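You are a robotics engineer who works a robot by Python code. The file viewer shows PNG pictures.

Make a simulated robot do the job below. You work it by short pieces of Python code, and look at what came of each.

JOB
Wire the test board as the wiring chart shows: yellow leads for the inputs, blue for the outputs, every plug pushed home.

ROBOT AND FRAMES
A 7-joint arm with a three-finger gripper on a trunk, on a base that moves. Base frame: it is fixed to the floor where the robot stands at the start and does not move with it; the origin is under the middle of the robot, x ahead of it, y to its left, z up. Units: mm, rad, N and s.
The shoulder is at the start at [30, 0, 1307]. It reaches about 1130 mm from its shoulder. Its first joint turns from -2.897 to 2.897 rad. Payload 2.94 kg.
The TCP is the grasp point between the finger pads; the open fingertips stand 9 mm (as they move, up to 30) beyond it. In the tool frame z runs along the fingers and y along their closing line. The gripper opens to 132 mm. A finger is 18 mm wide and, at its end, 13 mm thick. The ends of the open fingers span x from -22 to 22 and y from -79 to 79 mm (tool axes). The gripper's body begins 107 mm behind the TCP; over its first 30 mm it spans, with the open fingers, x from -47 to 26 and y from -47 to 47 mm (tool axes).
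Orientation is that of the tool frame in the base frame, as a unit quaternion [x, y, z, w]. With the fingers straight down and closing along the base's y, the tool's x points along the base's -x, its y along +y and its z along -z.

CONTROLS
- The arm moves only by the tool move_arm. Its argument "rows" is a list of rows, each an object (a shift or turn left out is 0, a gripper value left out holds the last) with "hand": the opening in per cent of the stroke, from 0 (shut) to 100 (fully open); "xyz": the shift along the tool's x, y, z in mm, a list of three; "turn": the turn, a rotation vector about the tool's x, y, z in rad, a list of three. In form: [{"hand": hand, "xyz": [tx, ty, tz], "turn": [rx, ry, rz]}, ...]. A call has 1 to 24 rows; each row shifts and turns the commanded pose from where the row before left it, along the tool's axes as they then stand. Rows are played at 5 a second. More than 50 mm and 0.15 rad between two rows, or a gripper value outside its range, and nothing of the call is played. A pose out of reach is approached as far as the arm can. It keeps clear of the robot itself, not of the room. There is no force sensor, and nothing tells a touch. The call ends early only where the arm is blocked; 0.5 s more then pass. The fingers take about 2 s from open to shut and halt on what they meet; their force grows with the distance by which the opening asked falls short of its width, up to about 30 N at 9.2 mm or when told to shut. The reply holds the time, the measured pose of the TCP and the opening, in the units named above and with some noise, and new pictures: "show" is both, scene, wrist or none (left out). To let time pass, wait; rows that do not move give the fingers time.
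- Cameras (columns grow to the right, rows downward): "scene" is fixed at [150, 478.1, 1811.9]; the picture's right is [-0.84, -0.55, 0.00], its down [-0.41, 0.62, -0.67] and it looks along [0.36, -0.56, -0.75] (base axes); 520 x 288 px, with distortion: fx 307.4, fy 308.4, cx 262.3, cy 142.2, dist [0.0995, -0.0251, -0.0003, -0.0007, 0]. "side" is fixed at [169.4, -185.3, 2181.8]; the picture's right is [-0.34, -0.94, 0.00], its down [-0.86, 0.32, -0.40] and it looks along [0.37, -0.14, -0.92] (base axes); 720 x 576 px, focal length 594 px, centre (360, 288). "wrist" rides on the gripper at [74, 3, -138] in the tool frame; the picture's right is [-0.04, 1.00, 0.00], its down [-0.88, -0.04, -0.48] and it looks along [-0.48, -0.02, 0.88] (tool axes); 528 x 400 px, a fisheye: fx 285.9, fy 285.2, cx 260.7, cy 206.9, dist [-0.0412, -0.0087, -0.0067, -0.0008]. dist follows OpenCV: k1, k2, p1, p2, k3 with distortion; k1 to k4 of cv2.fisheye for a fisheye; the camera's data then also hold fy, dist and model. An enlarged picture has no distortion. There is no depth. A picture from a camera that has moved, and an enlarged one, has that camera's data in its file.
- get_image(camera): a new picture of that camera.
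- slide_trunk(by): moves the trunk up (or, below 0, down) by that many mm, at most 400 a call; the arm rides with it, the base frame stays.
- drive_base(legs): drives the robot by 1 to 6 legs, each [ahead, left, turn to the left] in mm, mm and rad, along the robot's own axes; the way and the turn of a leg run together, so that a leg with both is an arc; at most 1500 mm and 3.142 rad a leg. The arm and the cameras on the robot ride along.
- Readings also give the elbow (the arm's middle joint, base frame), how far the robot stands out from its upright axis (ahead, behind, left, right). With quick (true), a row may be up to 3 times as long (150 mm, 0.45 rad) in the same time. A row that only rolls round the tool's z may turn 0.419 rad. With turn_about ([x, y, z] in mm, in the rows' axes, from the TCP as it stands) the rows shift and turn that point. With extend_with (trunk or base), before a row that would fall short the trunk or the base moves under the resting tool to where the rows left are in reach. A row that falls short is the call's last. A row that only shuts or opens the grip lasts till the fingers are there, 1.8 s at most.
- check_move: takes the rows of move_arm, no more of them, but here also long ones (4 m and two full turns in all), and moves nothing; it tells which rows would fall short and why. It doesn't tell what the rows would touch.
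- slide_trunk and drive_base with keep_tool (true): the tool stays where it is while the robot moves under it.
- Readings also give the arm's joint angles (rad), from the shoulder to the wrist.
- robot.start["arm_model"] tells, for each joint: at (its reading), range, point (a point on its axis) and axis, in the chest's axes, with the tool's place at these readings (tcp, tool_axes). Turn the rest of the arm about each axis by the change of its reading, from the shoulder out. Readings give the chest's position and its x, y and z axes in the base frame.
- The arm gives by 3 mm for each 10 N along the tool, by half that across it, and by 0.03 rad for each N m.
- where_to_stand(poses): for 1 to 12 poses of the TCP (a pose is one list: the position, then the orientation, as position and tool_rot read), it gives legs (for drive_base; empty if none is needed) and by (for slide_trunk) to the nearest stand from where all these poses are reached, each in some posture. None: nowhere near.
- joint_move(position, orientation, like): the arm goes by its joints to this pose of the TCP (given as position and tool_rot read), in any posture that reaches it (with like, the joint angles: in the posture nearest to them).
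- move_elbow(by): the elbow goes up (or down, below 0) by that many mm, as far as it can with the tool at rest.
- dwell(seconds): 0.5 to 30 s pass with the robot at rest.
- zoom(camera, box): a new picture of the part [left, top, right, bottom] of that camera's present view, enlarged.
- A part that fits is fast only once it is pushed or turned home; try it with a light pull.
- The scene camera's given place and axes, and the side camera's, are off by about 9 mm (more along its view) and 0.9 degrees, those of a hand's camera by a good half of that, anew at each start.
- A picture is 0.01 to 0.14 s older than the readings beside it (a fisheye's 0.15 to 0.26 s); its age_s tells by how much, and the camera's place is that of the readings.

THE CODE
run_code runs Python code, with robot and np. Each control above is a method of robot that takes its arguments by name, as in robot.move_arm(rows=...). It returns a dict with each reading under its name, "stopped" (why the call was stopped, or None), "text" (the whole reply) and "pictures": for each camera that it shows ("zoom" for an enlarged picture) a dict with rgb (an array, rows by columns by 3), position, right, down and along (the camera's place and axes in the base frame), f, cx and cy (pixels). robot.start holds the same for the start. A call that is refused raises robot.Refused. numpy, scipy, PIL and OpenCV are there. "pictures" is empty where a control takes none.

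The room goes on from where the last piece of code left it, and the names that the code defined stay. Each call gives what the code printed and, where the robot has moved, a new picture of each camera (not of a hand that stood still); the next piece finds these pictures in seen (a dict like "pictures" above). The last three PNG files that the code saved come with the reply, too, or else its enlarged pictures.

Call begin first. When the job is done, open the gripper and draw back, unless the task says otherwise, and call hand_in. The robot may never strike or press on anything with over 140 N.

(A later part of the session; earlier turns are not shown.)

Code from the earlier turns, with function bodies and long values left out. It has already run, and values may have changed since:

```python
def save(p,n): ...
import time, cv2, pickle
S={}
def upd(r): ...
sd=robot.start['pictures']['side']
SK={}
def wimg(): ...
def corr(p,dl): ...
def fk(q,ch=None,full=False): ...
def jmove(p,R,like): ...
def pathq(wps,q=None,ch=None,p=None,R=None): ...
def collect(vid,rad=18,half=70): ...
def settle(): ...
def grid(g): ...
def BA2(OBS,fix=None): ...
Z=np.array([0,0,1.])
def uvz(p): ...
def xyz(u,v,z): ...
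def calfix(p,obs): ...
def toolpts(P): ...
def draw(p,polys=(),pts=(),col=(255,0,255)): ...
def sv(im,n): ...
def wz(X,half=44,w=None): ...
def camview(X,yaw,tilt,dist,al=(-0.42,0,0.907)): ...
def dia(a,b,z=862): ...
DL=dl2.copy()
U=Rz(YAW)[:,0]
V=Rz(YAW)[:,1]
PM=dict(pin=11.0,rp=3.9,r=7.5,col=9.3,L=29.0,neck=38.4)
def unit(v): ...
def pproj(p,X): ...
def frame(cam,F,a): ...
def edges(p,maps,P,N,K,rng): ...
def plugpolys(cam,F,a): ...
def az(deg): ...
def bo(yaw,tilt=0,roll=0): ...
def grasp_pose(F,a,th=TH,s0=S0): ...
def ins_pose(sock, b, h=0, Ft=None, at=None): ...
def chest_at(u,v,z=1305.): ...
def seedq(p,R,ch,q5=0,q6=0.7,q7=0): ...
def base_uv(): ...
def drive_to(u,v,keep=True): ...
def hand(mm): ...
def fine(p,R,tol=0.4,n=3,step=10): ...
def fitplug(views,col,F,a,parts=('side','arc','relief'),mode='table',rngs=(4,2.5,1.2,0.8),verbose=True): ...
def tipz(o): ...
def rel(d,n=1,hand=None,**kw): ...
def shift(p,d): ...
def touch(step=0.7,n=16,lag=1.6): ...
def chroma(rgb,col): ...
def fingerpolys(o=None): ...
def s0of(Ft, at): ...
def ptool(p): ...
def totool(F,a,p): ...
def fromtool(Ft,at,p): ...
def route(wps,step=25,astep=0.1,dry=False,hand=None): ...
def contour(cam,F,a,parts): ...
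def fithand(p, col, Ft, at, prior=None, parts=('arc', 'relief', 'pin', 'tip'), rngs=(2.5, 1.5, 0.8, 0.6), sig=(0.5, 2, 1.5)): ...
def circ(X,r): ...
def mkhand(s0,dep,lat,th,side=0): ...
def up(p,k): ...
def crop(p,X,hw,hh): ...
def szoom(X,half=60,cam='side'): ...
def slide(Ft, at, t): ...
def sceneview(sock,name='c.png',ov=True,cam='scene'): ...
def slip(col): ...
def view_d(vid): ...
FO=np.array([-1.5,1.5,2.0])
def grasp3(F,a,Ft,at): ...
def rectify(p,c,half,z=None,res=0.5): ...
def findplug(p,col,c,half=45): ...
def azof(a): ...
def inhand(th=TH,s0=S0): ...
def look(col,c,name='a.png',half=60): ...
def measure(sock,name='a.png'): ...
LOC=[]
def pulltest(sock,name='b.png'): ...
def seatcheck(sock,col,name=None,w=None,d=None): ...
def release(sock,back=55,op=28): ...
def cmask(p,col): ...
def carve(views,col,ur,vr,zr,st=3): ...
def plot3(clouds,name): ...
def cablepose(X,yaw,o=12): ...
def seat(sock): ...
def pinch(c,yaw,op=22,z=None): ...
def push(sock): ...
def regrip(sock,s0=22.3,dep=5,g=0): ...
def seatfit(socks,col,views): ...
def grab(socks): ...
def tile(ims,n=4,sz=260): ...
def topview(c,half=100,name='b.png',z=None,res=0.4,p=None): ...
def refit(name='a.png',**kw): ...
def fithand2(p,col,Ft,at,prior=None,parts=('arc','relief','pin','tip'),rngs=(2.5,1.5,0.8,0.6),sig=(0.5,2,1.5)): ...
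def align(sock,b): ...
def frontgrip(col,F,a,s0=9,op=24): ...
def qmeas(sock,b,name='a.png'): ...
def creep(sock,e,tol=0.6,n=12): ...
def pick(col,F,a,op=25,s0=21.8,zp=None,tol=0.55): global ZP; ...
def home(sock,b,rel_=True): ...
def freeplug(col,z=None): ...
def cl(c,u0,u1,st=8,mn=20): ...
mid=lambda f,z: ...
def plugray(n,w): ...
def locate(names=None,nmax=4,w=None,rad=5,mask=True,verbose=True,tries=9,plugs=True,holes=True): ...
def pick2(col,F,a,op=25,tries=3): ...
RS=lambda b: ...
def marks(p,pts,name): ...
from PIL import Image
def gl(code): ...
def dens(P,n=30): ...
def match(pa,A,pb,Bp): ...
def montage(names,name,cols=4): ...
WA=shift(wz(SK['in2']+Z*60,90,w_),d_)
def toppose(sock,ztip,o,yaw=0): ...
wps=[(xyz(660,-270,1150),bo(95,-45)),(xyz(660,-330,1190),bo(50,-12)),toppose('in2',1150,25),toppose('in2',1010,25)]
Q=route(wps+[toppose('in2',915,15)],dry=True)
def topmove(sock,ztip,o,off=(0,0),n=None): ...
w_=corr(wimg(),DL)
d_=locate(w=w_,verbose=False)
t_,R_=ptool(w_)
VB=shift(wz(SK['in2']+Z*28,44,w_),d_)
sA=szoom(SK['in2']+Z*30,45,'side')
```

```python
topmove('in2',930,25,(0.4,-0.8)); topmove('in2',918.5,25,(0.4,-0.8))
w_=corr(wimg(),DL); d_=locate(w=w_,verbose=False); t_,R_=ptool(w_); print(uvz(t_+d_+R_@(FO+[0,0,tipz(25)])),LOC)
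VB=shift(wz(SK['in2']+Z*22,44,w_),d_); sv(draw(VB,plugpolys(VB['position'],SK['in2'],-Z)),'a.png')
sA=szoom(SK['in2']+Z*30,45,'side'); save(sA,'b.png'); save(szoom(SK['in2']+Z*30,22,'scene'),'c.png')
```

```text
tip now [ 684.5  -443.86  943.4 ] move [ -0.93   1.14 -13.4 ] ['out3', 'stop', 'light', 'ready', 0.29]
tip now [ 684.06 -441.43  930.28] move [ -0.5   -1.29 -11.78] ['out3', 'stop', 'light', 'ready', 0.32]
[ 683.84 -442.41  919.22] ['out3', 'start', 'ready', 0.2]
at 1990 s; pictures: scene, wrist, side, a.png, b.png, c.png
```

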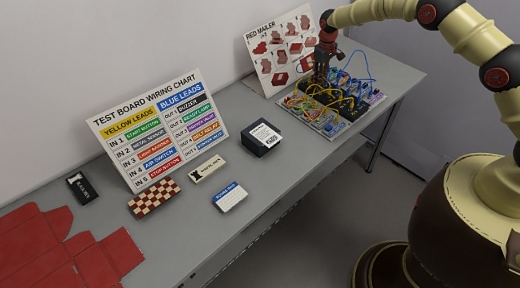

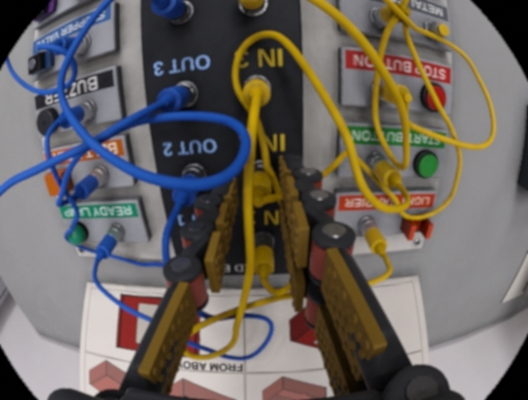

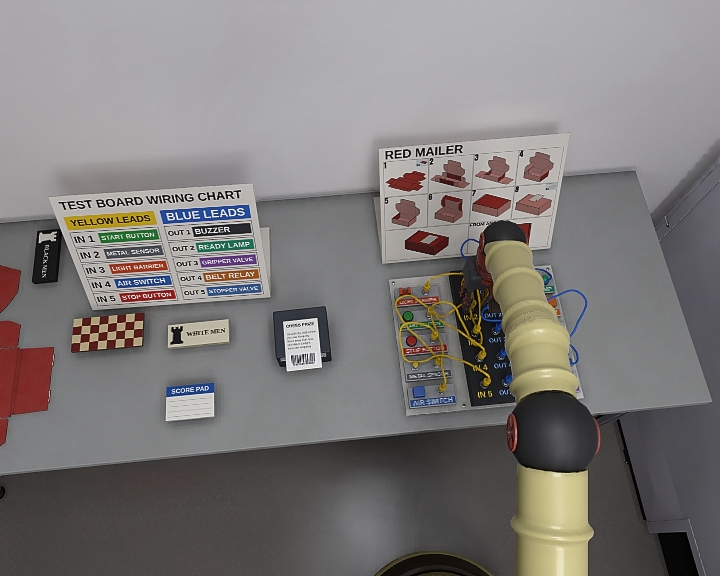

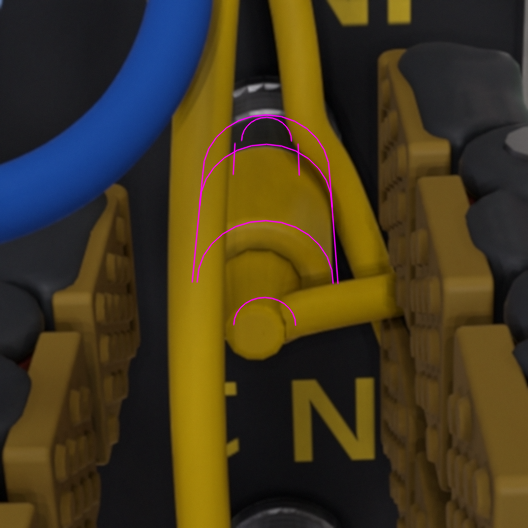

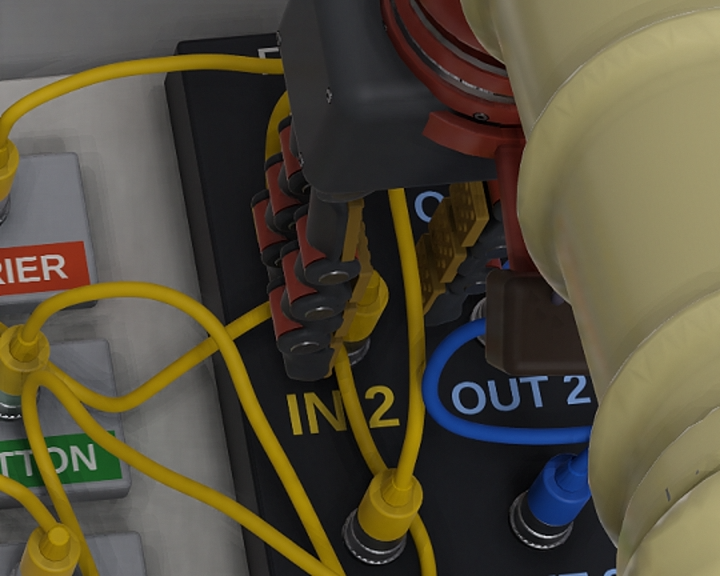

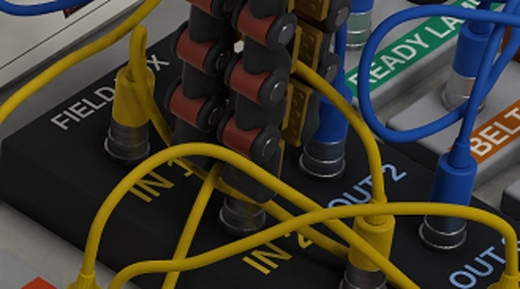

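```python
def snap(tag):
    w=corr(wimg(),DL); d=locate(w=w,verbose=False); t,R=ptool(w)
    b=shift(wz(SK['in2']+Z*22,36,w),d); im=draw(b,plugpolys(b['position'],SK['in2'],-Z)); im=np.array(im).copy(); cv2.putText(im,tag,(5,20),0,0.7,(255,0,255),2)
    c=szoom(SK['in2']+Z*12,14,'scene')['rgb']
    print(tag,'tip',uvz(t+d+R@(FO+[0,0,tipz(15)])),'tcp',uvz(S['p']),'open',S['o'],LOC); return im,c
sn=[snap('open')]
upd(robot.move_arm(rows=[{'hand':hand(18)}])); upd(robot.move_arm(rows=[{'hand':0}])); settle()
sn.append(snap('shut'))
sv(np.hstack([s_[0] for s_ in sn]),'a.png'); sv(np.hstack([s_[1] for s_ in sn]),'b.png')
```

```text
open tip [ 683.85 -442.41  919.98] tcp [ 680.76 -443.33  951.  ] open 25.2 ['out3', 'start', 'ready', 0.2]
shut tip [ 683.84 -442.13  919.1 ] tcp [ 681.31 -443.09  949.1 ] open 14.0 ['out3', 'start', 'ready', 0.16]
at 1992 s; pictures: scene, wrist, side, a.png, b.png
```

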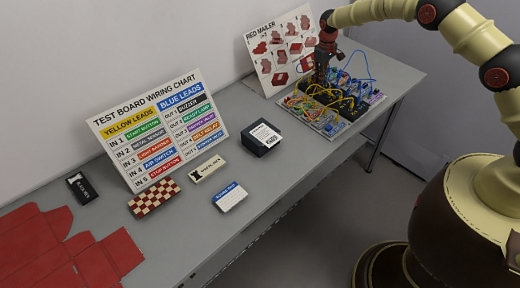

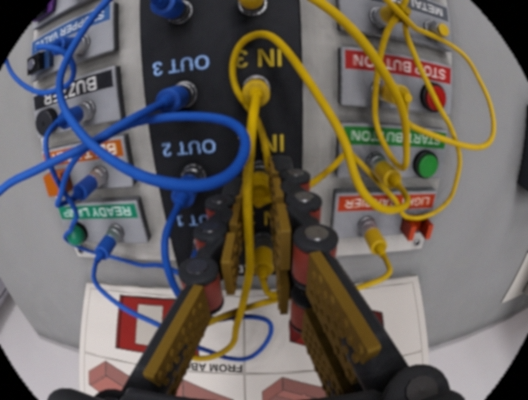

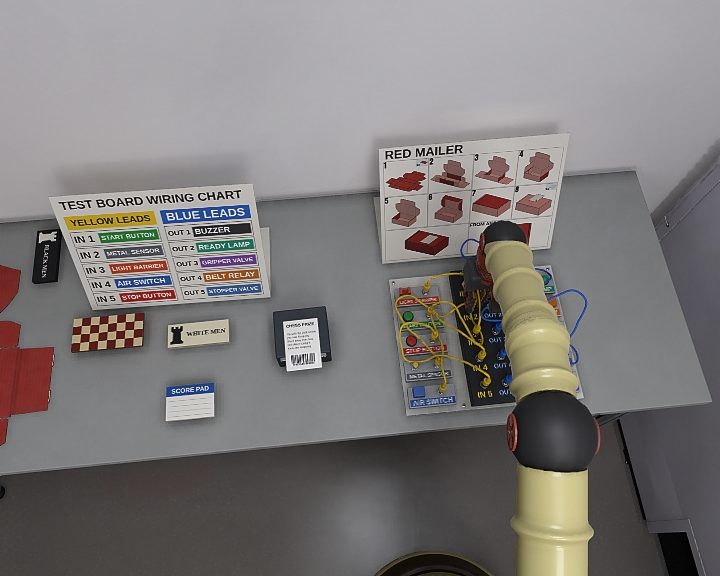

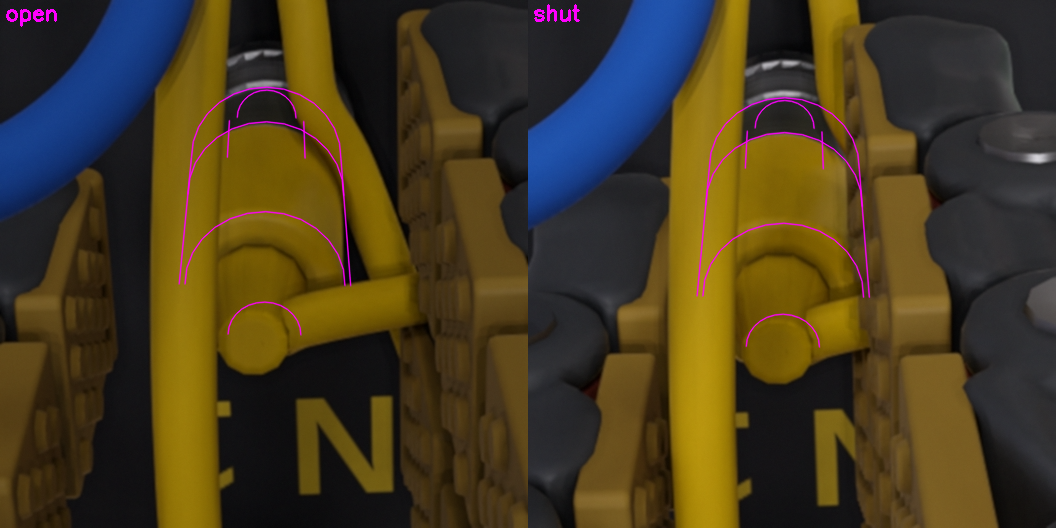

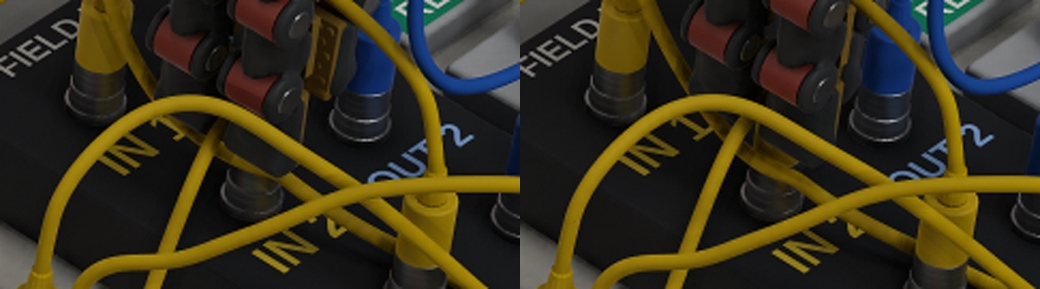

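```python
rel(-Z*2.5,2); settle(); sn.append(snap('push 2.5'))
rel(-Z*3,2); settle(); sn.append(snap('push 5.5'))
sv(np.hstack([s_[0] for s_ in sn[1:]]),'a.png'); sv(np.hstack([s_[1] for s_ in sn[1:]]),'b.png')
```

```text
push 2.5 tip [ 683.92 -442.45  919.12] tcp [ 681.58 -443.33  949.1 ] open 14.0 ['out3', 'start', 'ready', 0.19]
push 5.5 tip [ 684.71 -442.74  918.96] tcp [ 681.8  -444.61  950.2 ] open 14.0 ['out3', 'start', 'ready', 0.25]
at 1994 s; pictures: scene, wrist, side, a.png, b.png
```

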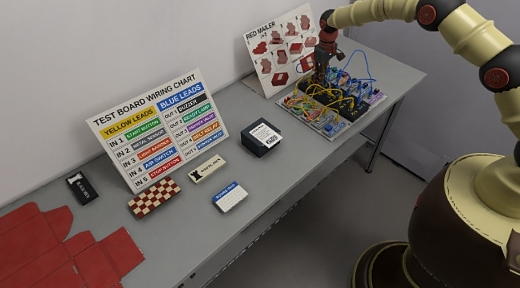

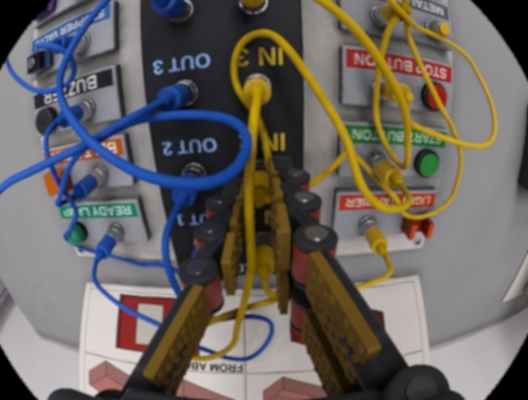

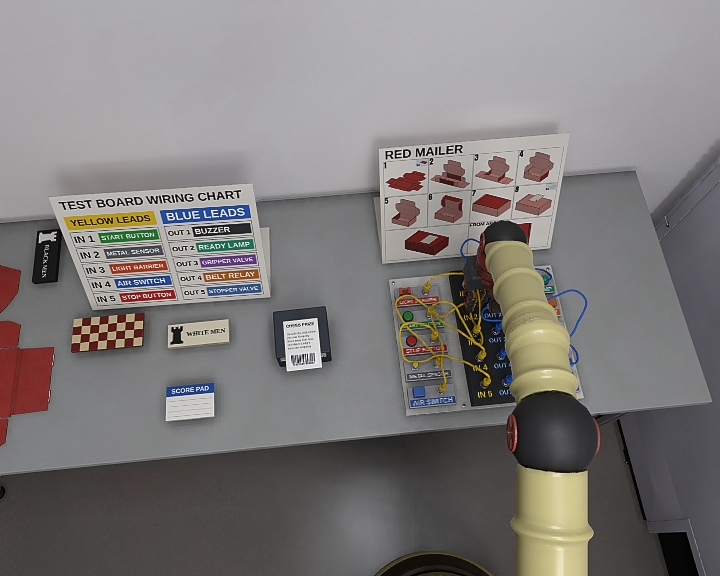

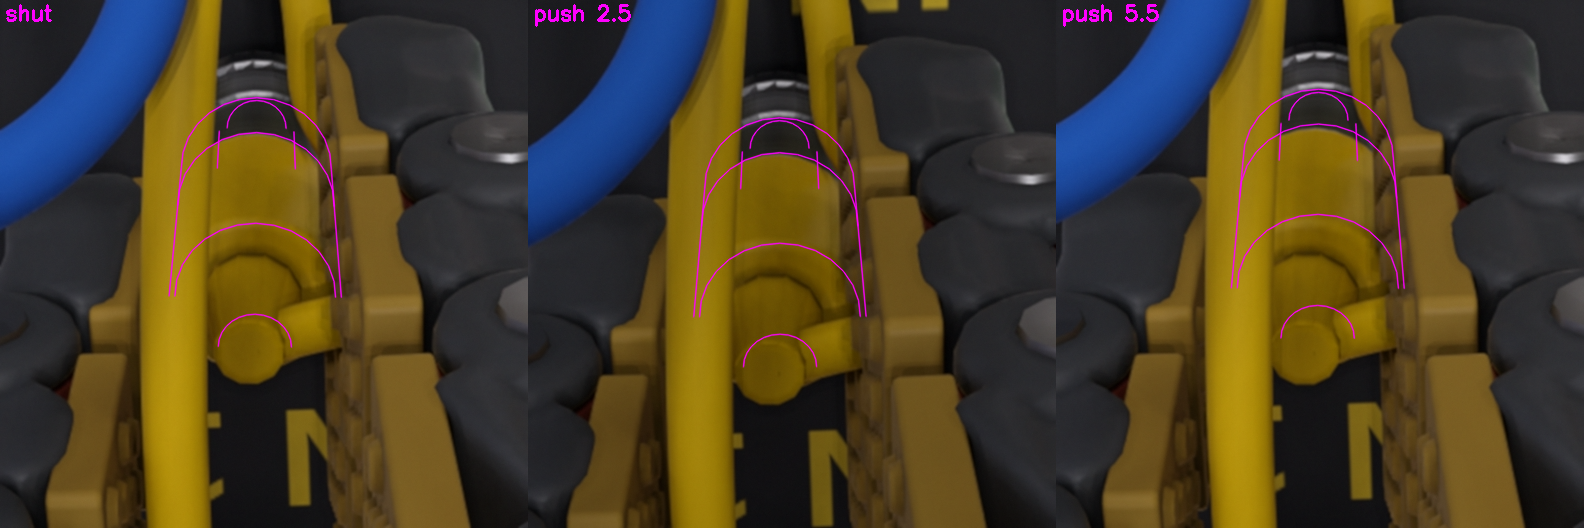

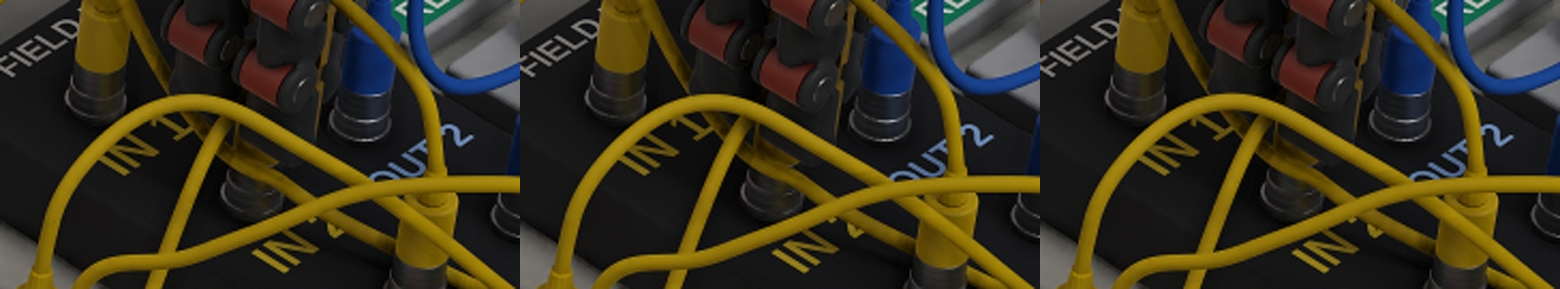

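```python
rel(Z*7.3,3); settle(); sn.append(snap('pull 1.8'))
rel(-Z*6.8-U*1.0+V*0.5,3); settle(); sn.append(snap('push 5'))
rel(Z*4,2); settle(); sn.append(snap('push 1'))
sv(np.hstack([s_[0] for s_ in sn[4:]]),'a.png')
```

```text
pull 1.8 tip [ 684.39 -442.67  918.81] tcp [ 681.58 -444.57  950.3 ] open 14.0 ['out3', 'start', 'ready', 0.24]
push 5 tip [ 684.69 -442.74  918.8 ] tcp [ 681.78 -444.52  950.1 ] open 14.0 ['out3', 'start', 'ready', 0.22]
push 1 tip [ 684.22 -442.58  918.94] tcp [ 682.14 -442.26  949.5 ] open 14.0 ['out3', 'start', 'ready', 0.23]
at 1998 s; pictures: scene, wrist, side, a.png
```

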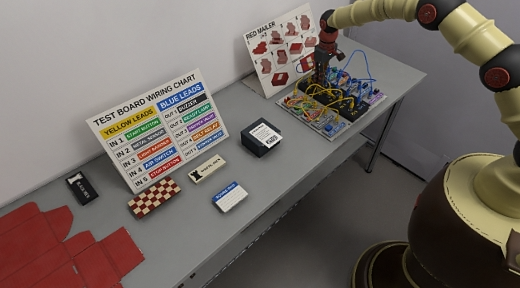

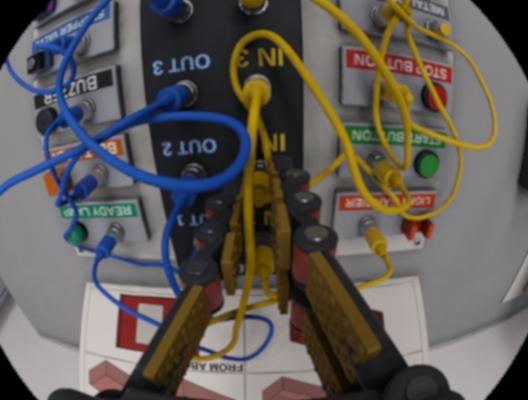

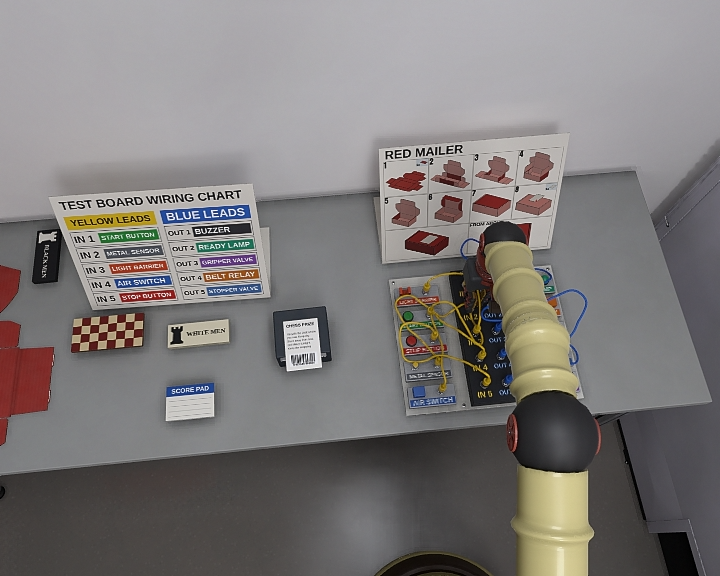

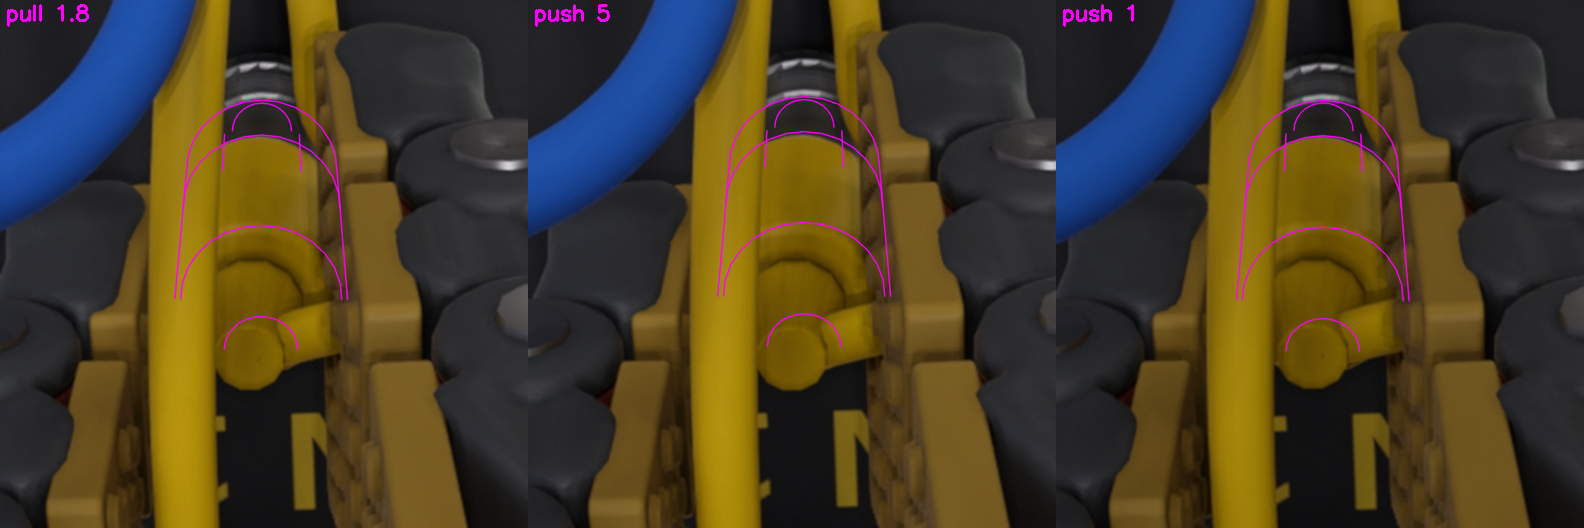

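```python
upd(robot.move_arm(rows=[{'hand':hand(25)}])); settle()
rel(Z*12,3); rel(Z*20,3); settle()
w_=corr(wimg(),DL); d_=locate(w=w_,verbose=False)
VB=shift(wz(SK['in2']+Z*28,44,w_),d_); sv(draw(VB,plugpolys(VB['position'],SK['in2'],-Z)),'a.png')
save(szoom(SK['in2']+Z*40,32,'scene'),'c.png')
```

```text
at 2002 s; pictures: scene, wrist, side, a.png, c.png
```

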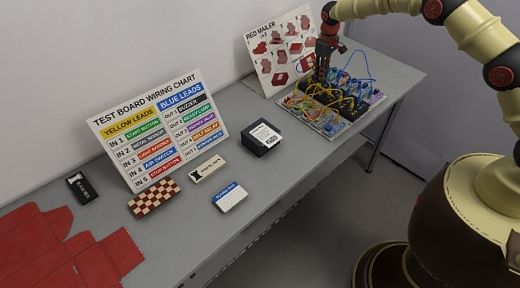

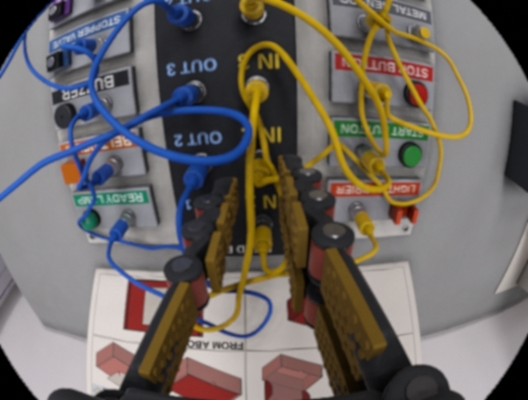

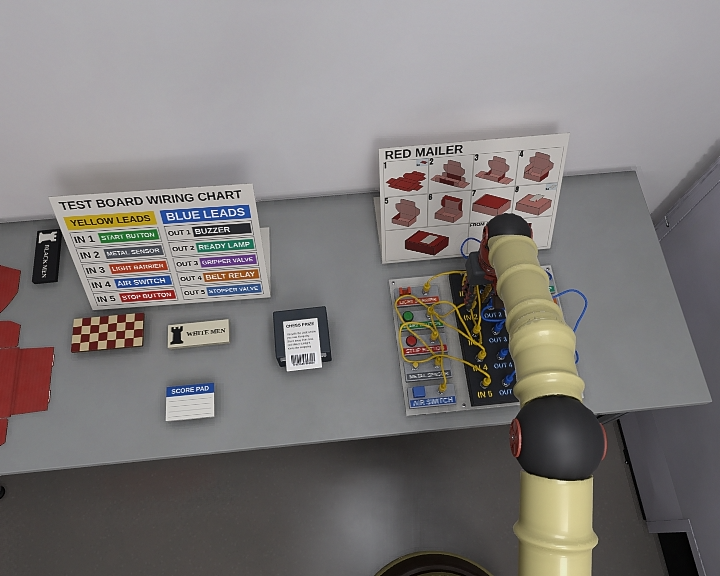

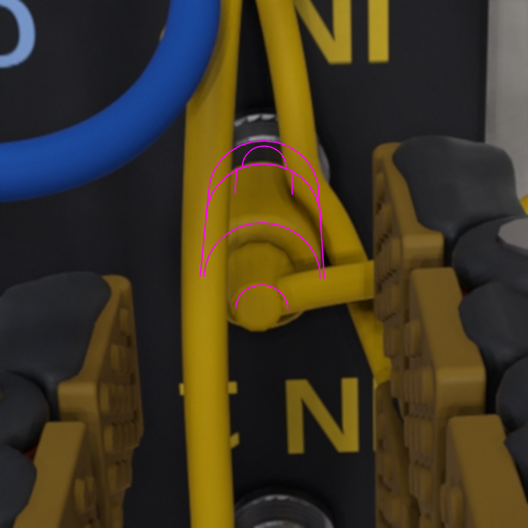

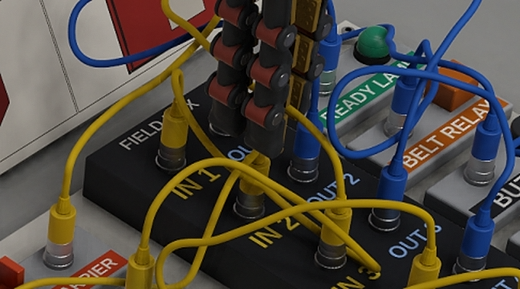

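```python
rel(Z*60,5); rel(Z*160,6); settle(); print(uvz(S['p']))
route([(xyz(600,-450,1210),bo(-30,-5))],step=20)
drive_to(-30,-680,keep=False)
wps=[(xyz(660,-770,1180),bo(-80,-30)),(xyz(650,-765,1060),bo(-92,-60))]
Q=route(wps,dry=True); print([uvz(x).round(0) for x in fk(Q[-1,:7],None,True)[2][[3,5,6]]], S['r']['stands out'])
```

```text
[ 679.88 -443.14 1202.7 ]
path: ik err 0.0000 margins [2.4  1.32 0.5  0.9  2.83 0.57 2.66] min|q6| 1.42 end [0.46 0.58 0.09 1.13 0.03 1.42 0.34]
at [ 601.35 -451.95 1208.6 ] err [-1.35  1.95  1.4 ] [-0.08 -0.04  0.17] open 24.7 q [0.46 0.57 0.1  1.13 0.04 1.41 0.34]
base [ -32.95 -676.59] tool [ 678.33 -777.   1208.8 ] [0.46 0.57 0.1  1.13 0.03 1.42 0.34]
path: ik err 0.0000 margins [2.1  1.26 0.54 1.05 1.96 0.47 2.03] min|q6| 1.44 end [0.76 0.8  0.25 1.21 0.9  1.54 0.77]
[array([ 337., -838., 1426.]), array([ 642., -997., 1194.]), array([ 644., -936., 1159.])] [723.0, 284.0, 273.0, 368.0]
at 2009 s; pictures: scene, wrist, side
```

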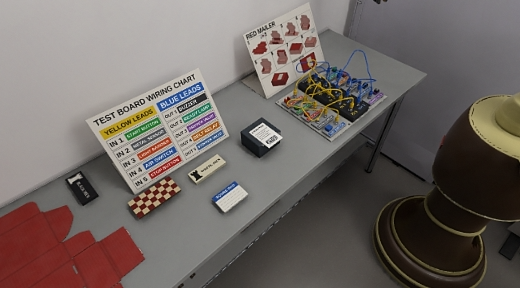

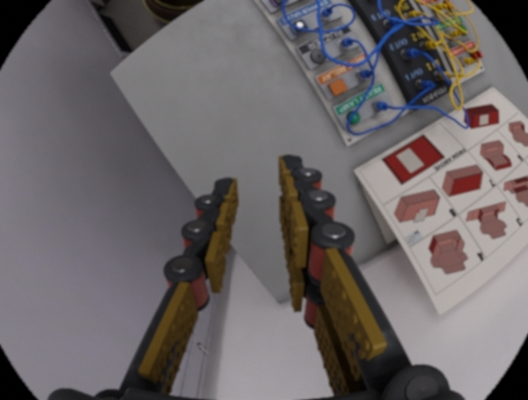

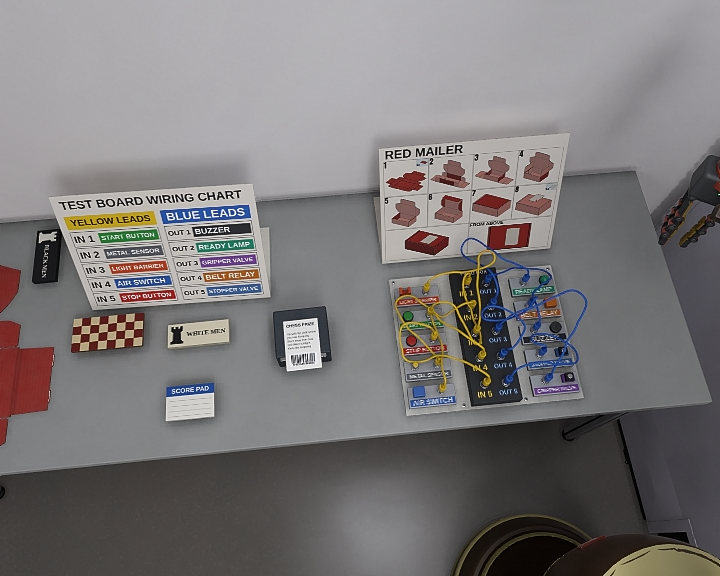

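```python
wps=[(xyz(660,-770,1160),bo(-80,-30)),(xyz(650,-765,985),bo(-92,-58))]
Q=route(wps,dry=True)
if Q[:,7].max()<1e-3: route(wps,step=20); settle()
montage(['ready','belt','buzzer','stopper','gripper','out1','out2','out3','out4','out5','in1','in2'],'m.png')
```

```text
path: ik err 0.0000 margins [2.11 1.18 0.55 1.06 1.98 0.5  2.05] min|q6| 1.43 end [0.75 0.88 0.28 1.18 0.89 1.45 0.7 ]
path: ik err 0.0000 margins [2.11 1.18 0.55 1.06 1.98 0.5  2.05] min|q6| 1.43 end [0.75 0.88 0.28 1.18 0.89 1.45 0.7 ]
at [ 651.53 -766.85  983.8 ] err [-1.53  1.85  1.2 ] [-0.02  0.11  0.24] open 24.7 q [0.75 0.87 0.3  1.18 0.89 1.45 0.7 ]
[-0.72 -1.04  0.65] ['belt', 'gripper', 'in4', 'buzzer', 0.26]
ready gap 0.04 n 10 spread 0.03 dist 355
belt gap -0.26 n 10 spread 0.02 dist 345
buzzer gap 0.03 n 10 spread 0.11 dist 345
stopper gap -0.09 n 10 spread 0.11 dist 356
gripper gap -0.23 n 10 spread 0.03 dist 376
out1 gap 0.13 n 10 spread 0.09 dist 417
out2 gap -0.00 n 10 spread 0.09 dist 409
out3 gap -0.41 n 10 spread 0.05 dist 409
out4 gap -1.72 n 10 spread 0.39 dist 418
out5 gap -0.40 n 10 spread 0.16 dist 435
in1 gap -0.02 n 10 spread 0.47 dist 458
in2 gap -0.09 n 5 spread 0.48 dist 450
at 2015 s; pictures: scene, wrist, side, m.png
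```

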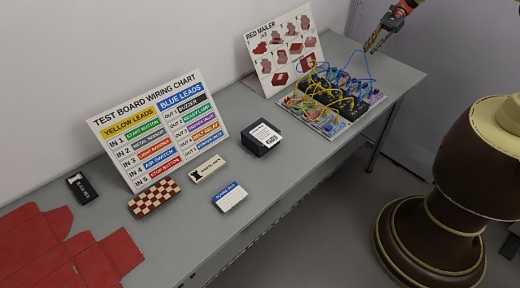

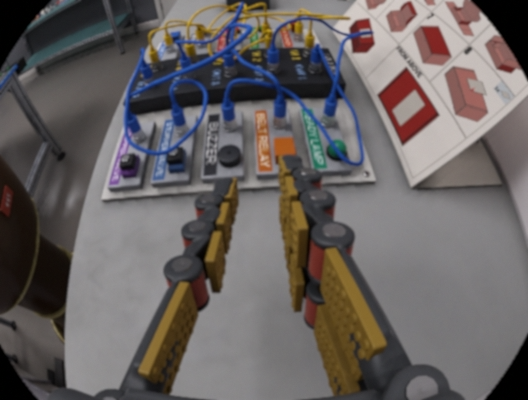

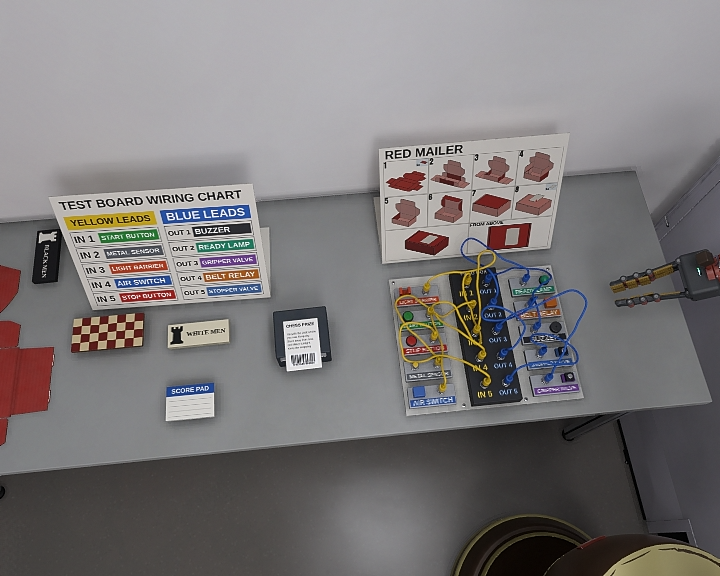

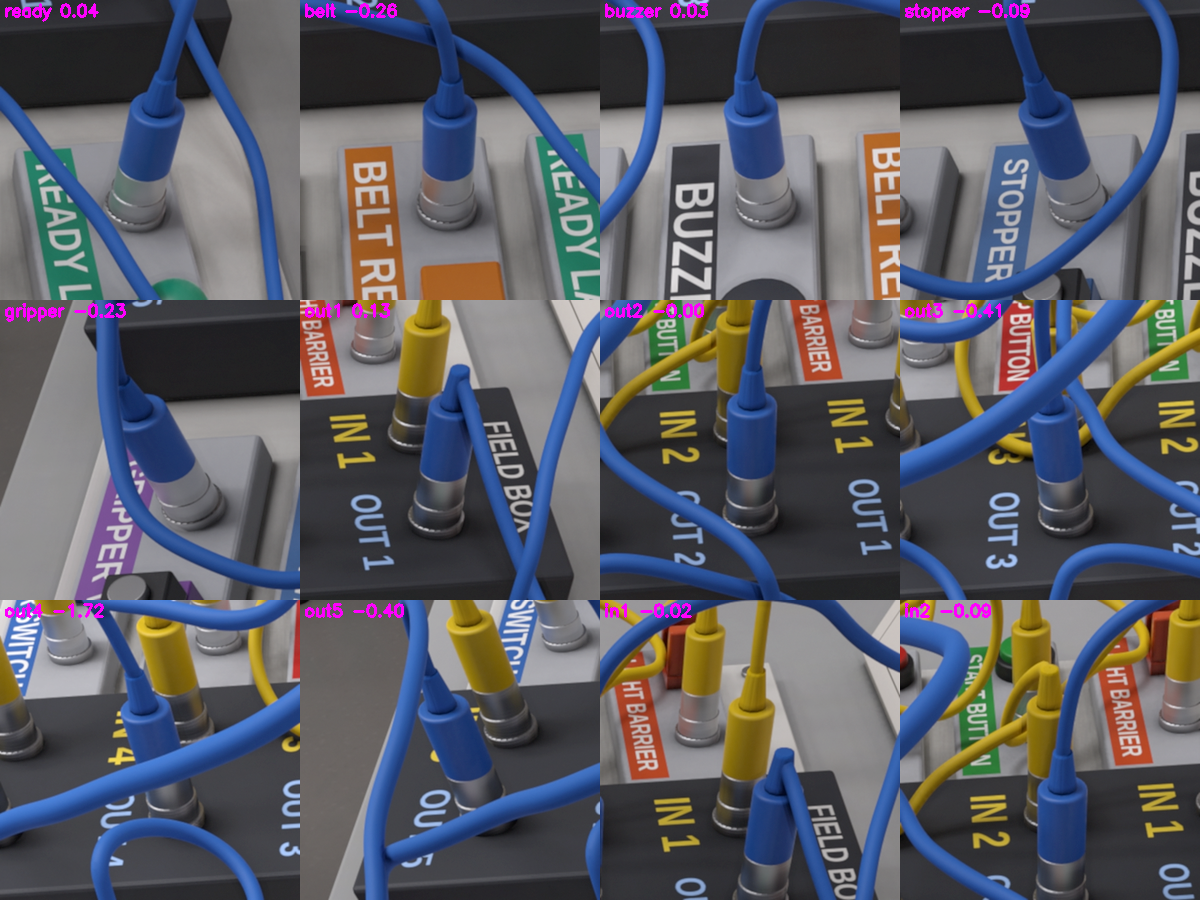

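```python
route([(xyz(590,-760,1040),bo(-100,-55))],step=15); settle()
montage(['out4','out5','in1','in2','in3','in4','in5','metal'],'m.png')
```

```text
path: ik err 0.0001 margins [2.07 1.34 0.8  1.09 1.93 0.63 2.31] min|q6| 1.31 end [0.79 0.58 0.38 1.47 0.93 1.31 0.69]
at [ 589.08 -760.15 1040.8 ] err [ 0.92  0.15 -0.8 ] [-0.01 -0.1   0.07] open 24.7 q [0.8  0.57 0.38 1.48 0.93 1.31 0.69]
[ 1.25 -1.22  0.97] ['stopper', 'ready', 'out3', 'buzzer', 0.28]
out4 gap -0.45 n 10 spread 0.08 dist 432
out5 gap -0.26 n 5 spread 1.20 dist 439
in1 gap -0.07 n 10 spread 0.06 dist 496
in2 gap -0.23 n 7 spread 0.08 dist 480
in3 gap 0.03 n 8 spread 1.33 dist 471
in4 gap -0.44 n 10 spread 1.90 dist 470
in5 gap -0.18 n 6 spread 0.57 dist 476
metal gap 0.10 n 8 spread 0.10 dist 558
at 2017 s; pictures: scene, wrist, side, m.png
```

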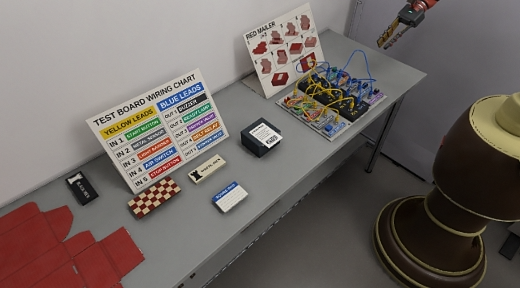

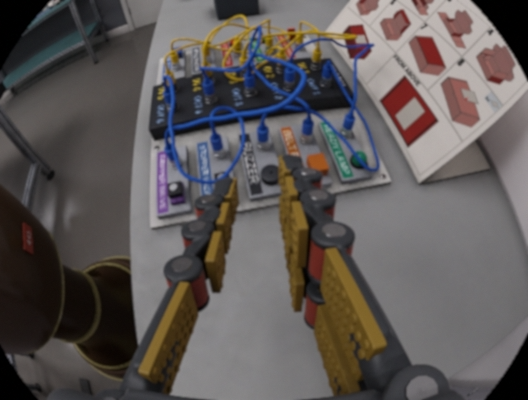

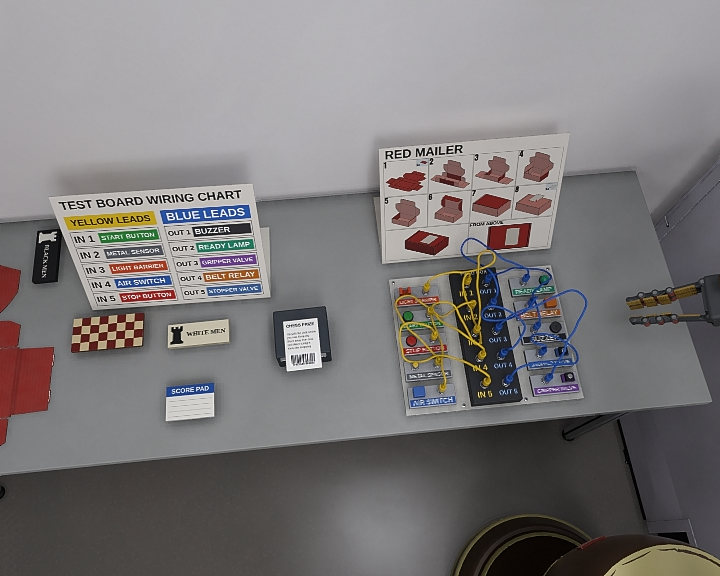

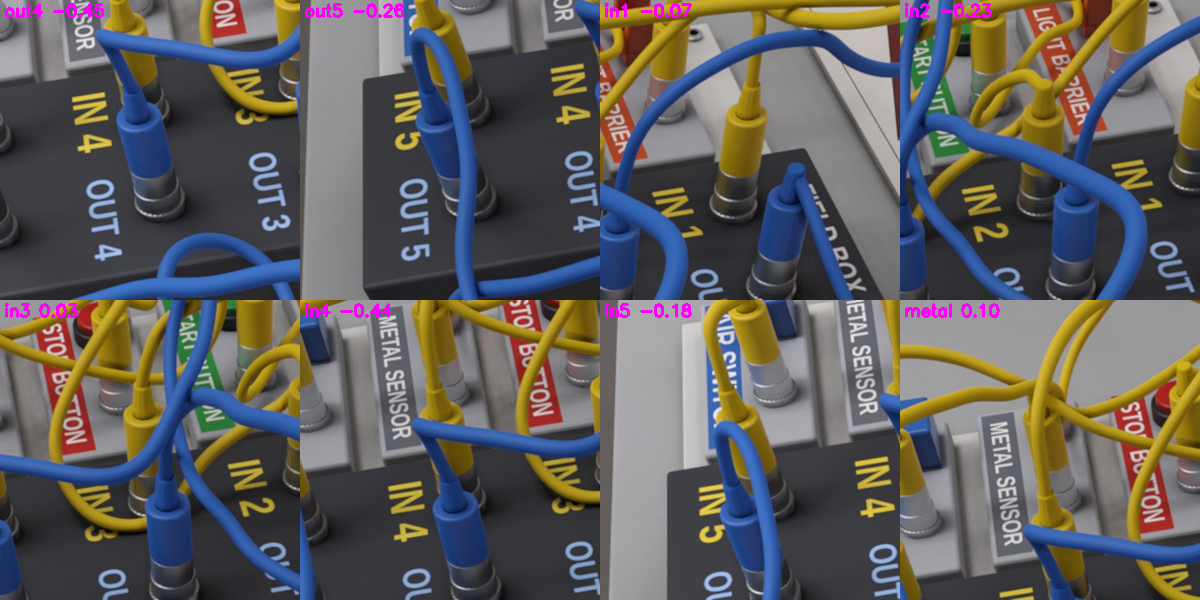

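```python
wps=[(xyz(540,-780,1180),bo(-70,-25)),(xyz(430,-760,1230),bo(-20,0))]
Q=route(wps,dry=True)
if Q[:,7].max()<1e-3: route(wps,step=22,hand=100); settle()
upd(robot.dwell(seconds=3))
now=robot.get_image(camera='side')['pictures']['side']['rgb']
st=robot.start['pictures']; print(st.keys())
s0_=st['side']['rgb'] if 'side' in st else sd['rgb']
sv(np.vstack([s0_[120:480],now[120:480]]),'a.png')
sv(robot.zoom(camera='side',box=[380,228,610,420])['pictures']['zoom']['rgb'],'b.png')
sv(robot.zoom(camera='side',box=[40,150,280,342])['pictures']['zoom']['rgb'],'c.png')
print(uvz(S['p']),S['o'])
```

```text
path: ik err 0.0000 margins [2.08 1.34 0.69 0.71 2.01 0.6  2.25] min|q6| 1.14 end [ 0.5  -0.13  0.27  1.86  0.    1.14  0.14]
path: ik err 0.0000 margins [2.08 1.34 0.69 0.71 2.01 0.6  2.25] min|q6| 1.14 end [ 0.5  -0.13  0.27  1.86  0.    1.14  0.14]
at [ 427.45 -760.56 1231.5 ] err [ 2.55  0.56 -1.5 ] [ 0.13  0.44 -0.21] open 132.0 q [ 0.5  -0.14  0.29  1.85  0.    1.13  0.13]
dict_keys(['scene', 'wrist', 'side'])
[ 427.94 -760.43 1231.3 ] 132.0
at 2025 s; pictures: scene, wrist, side, a.png, b.png, c.png
```

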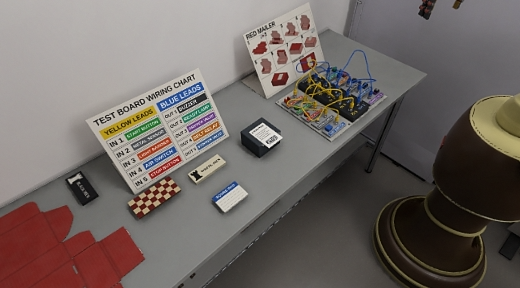

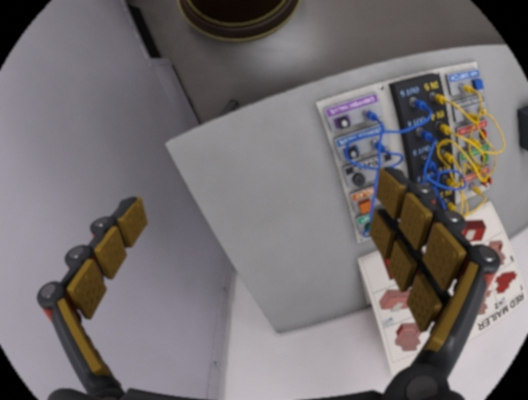

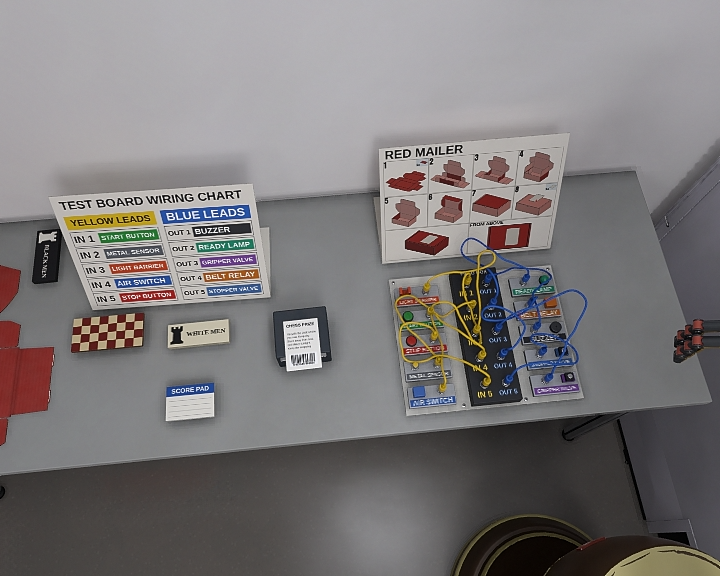

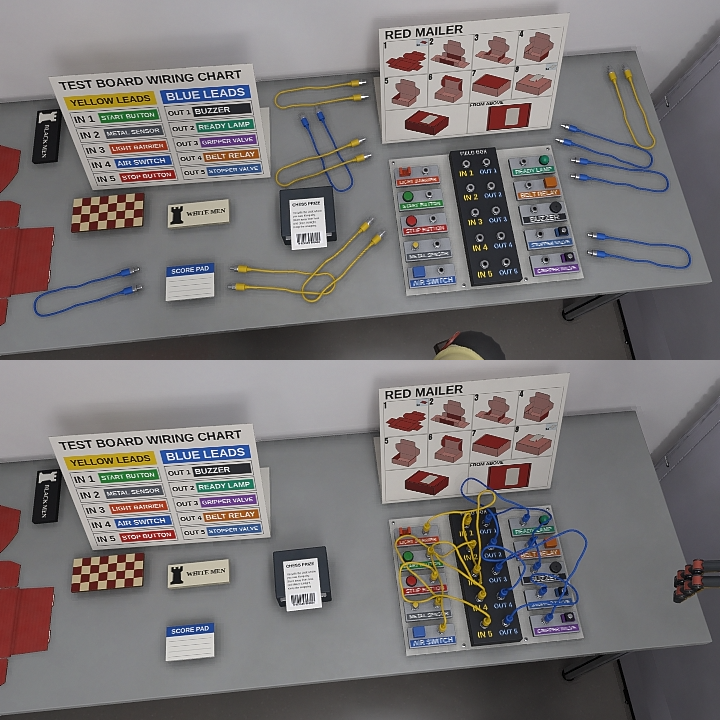

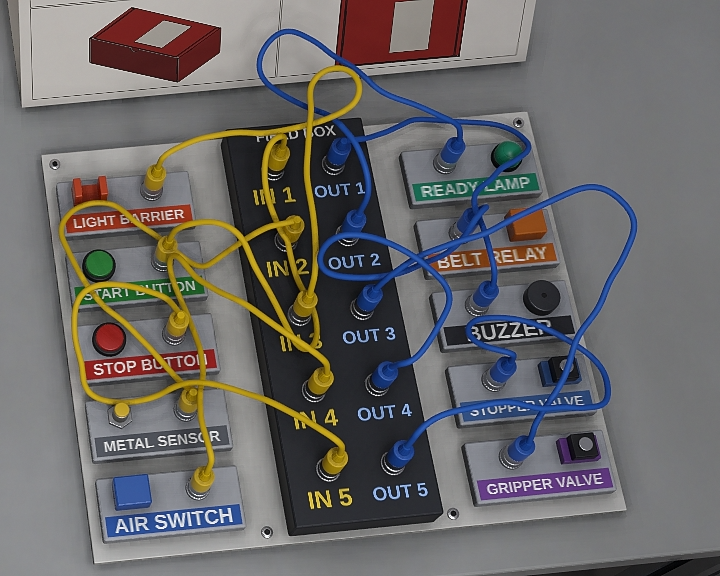

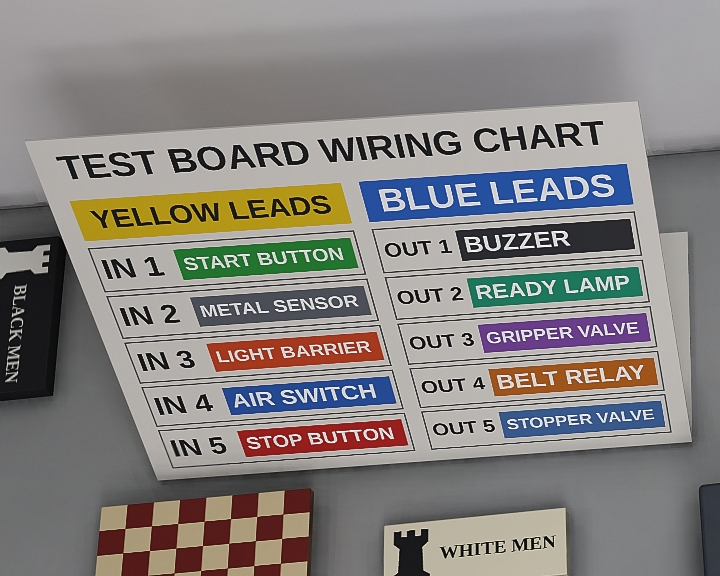

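Request:
hand_in()

```text
Handed in.
```

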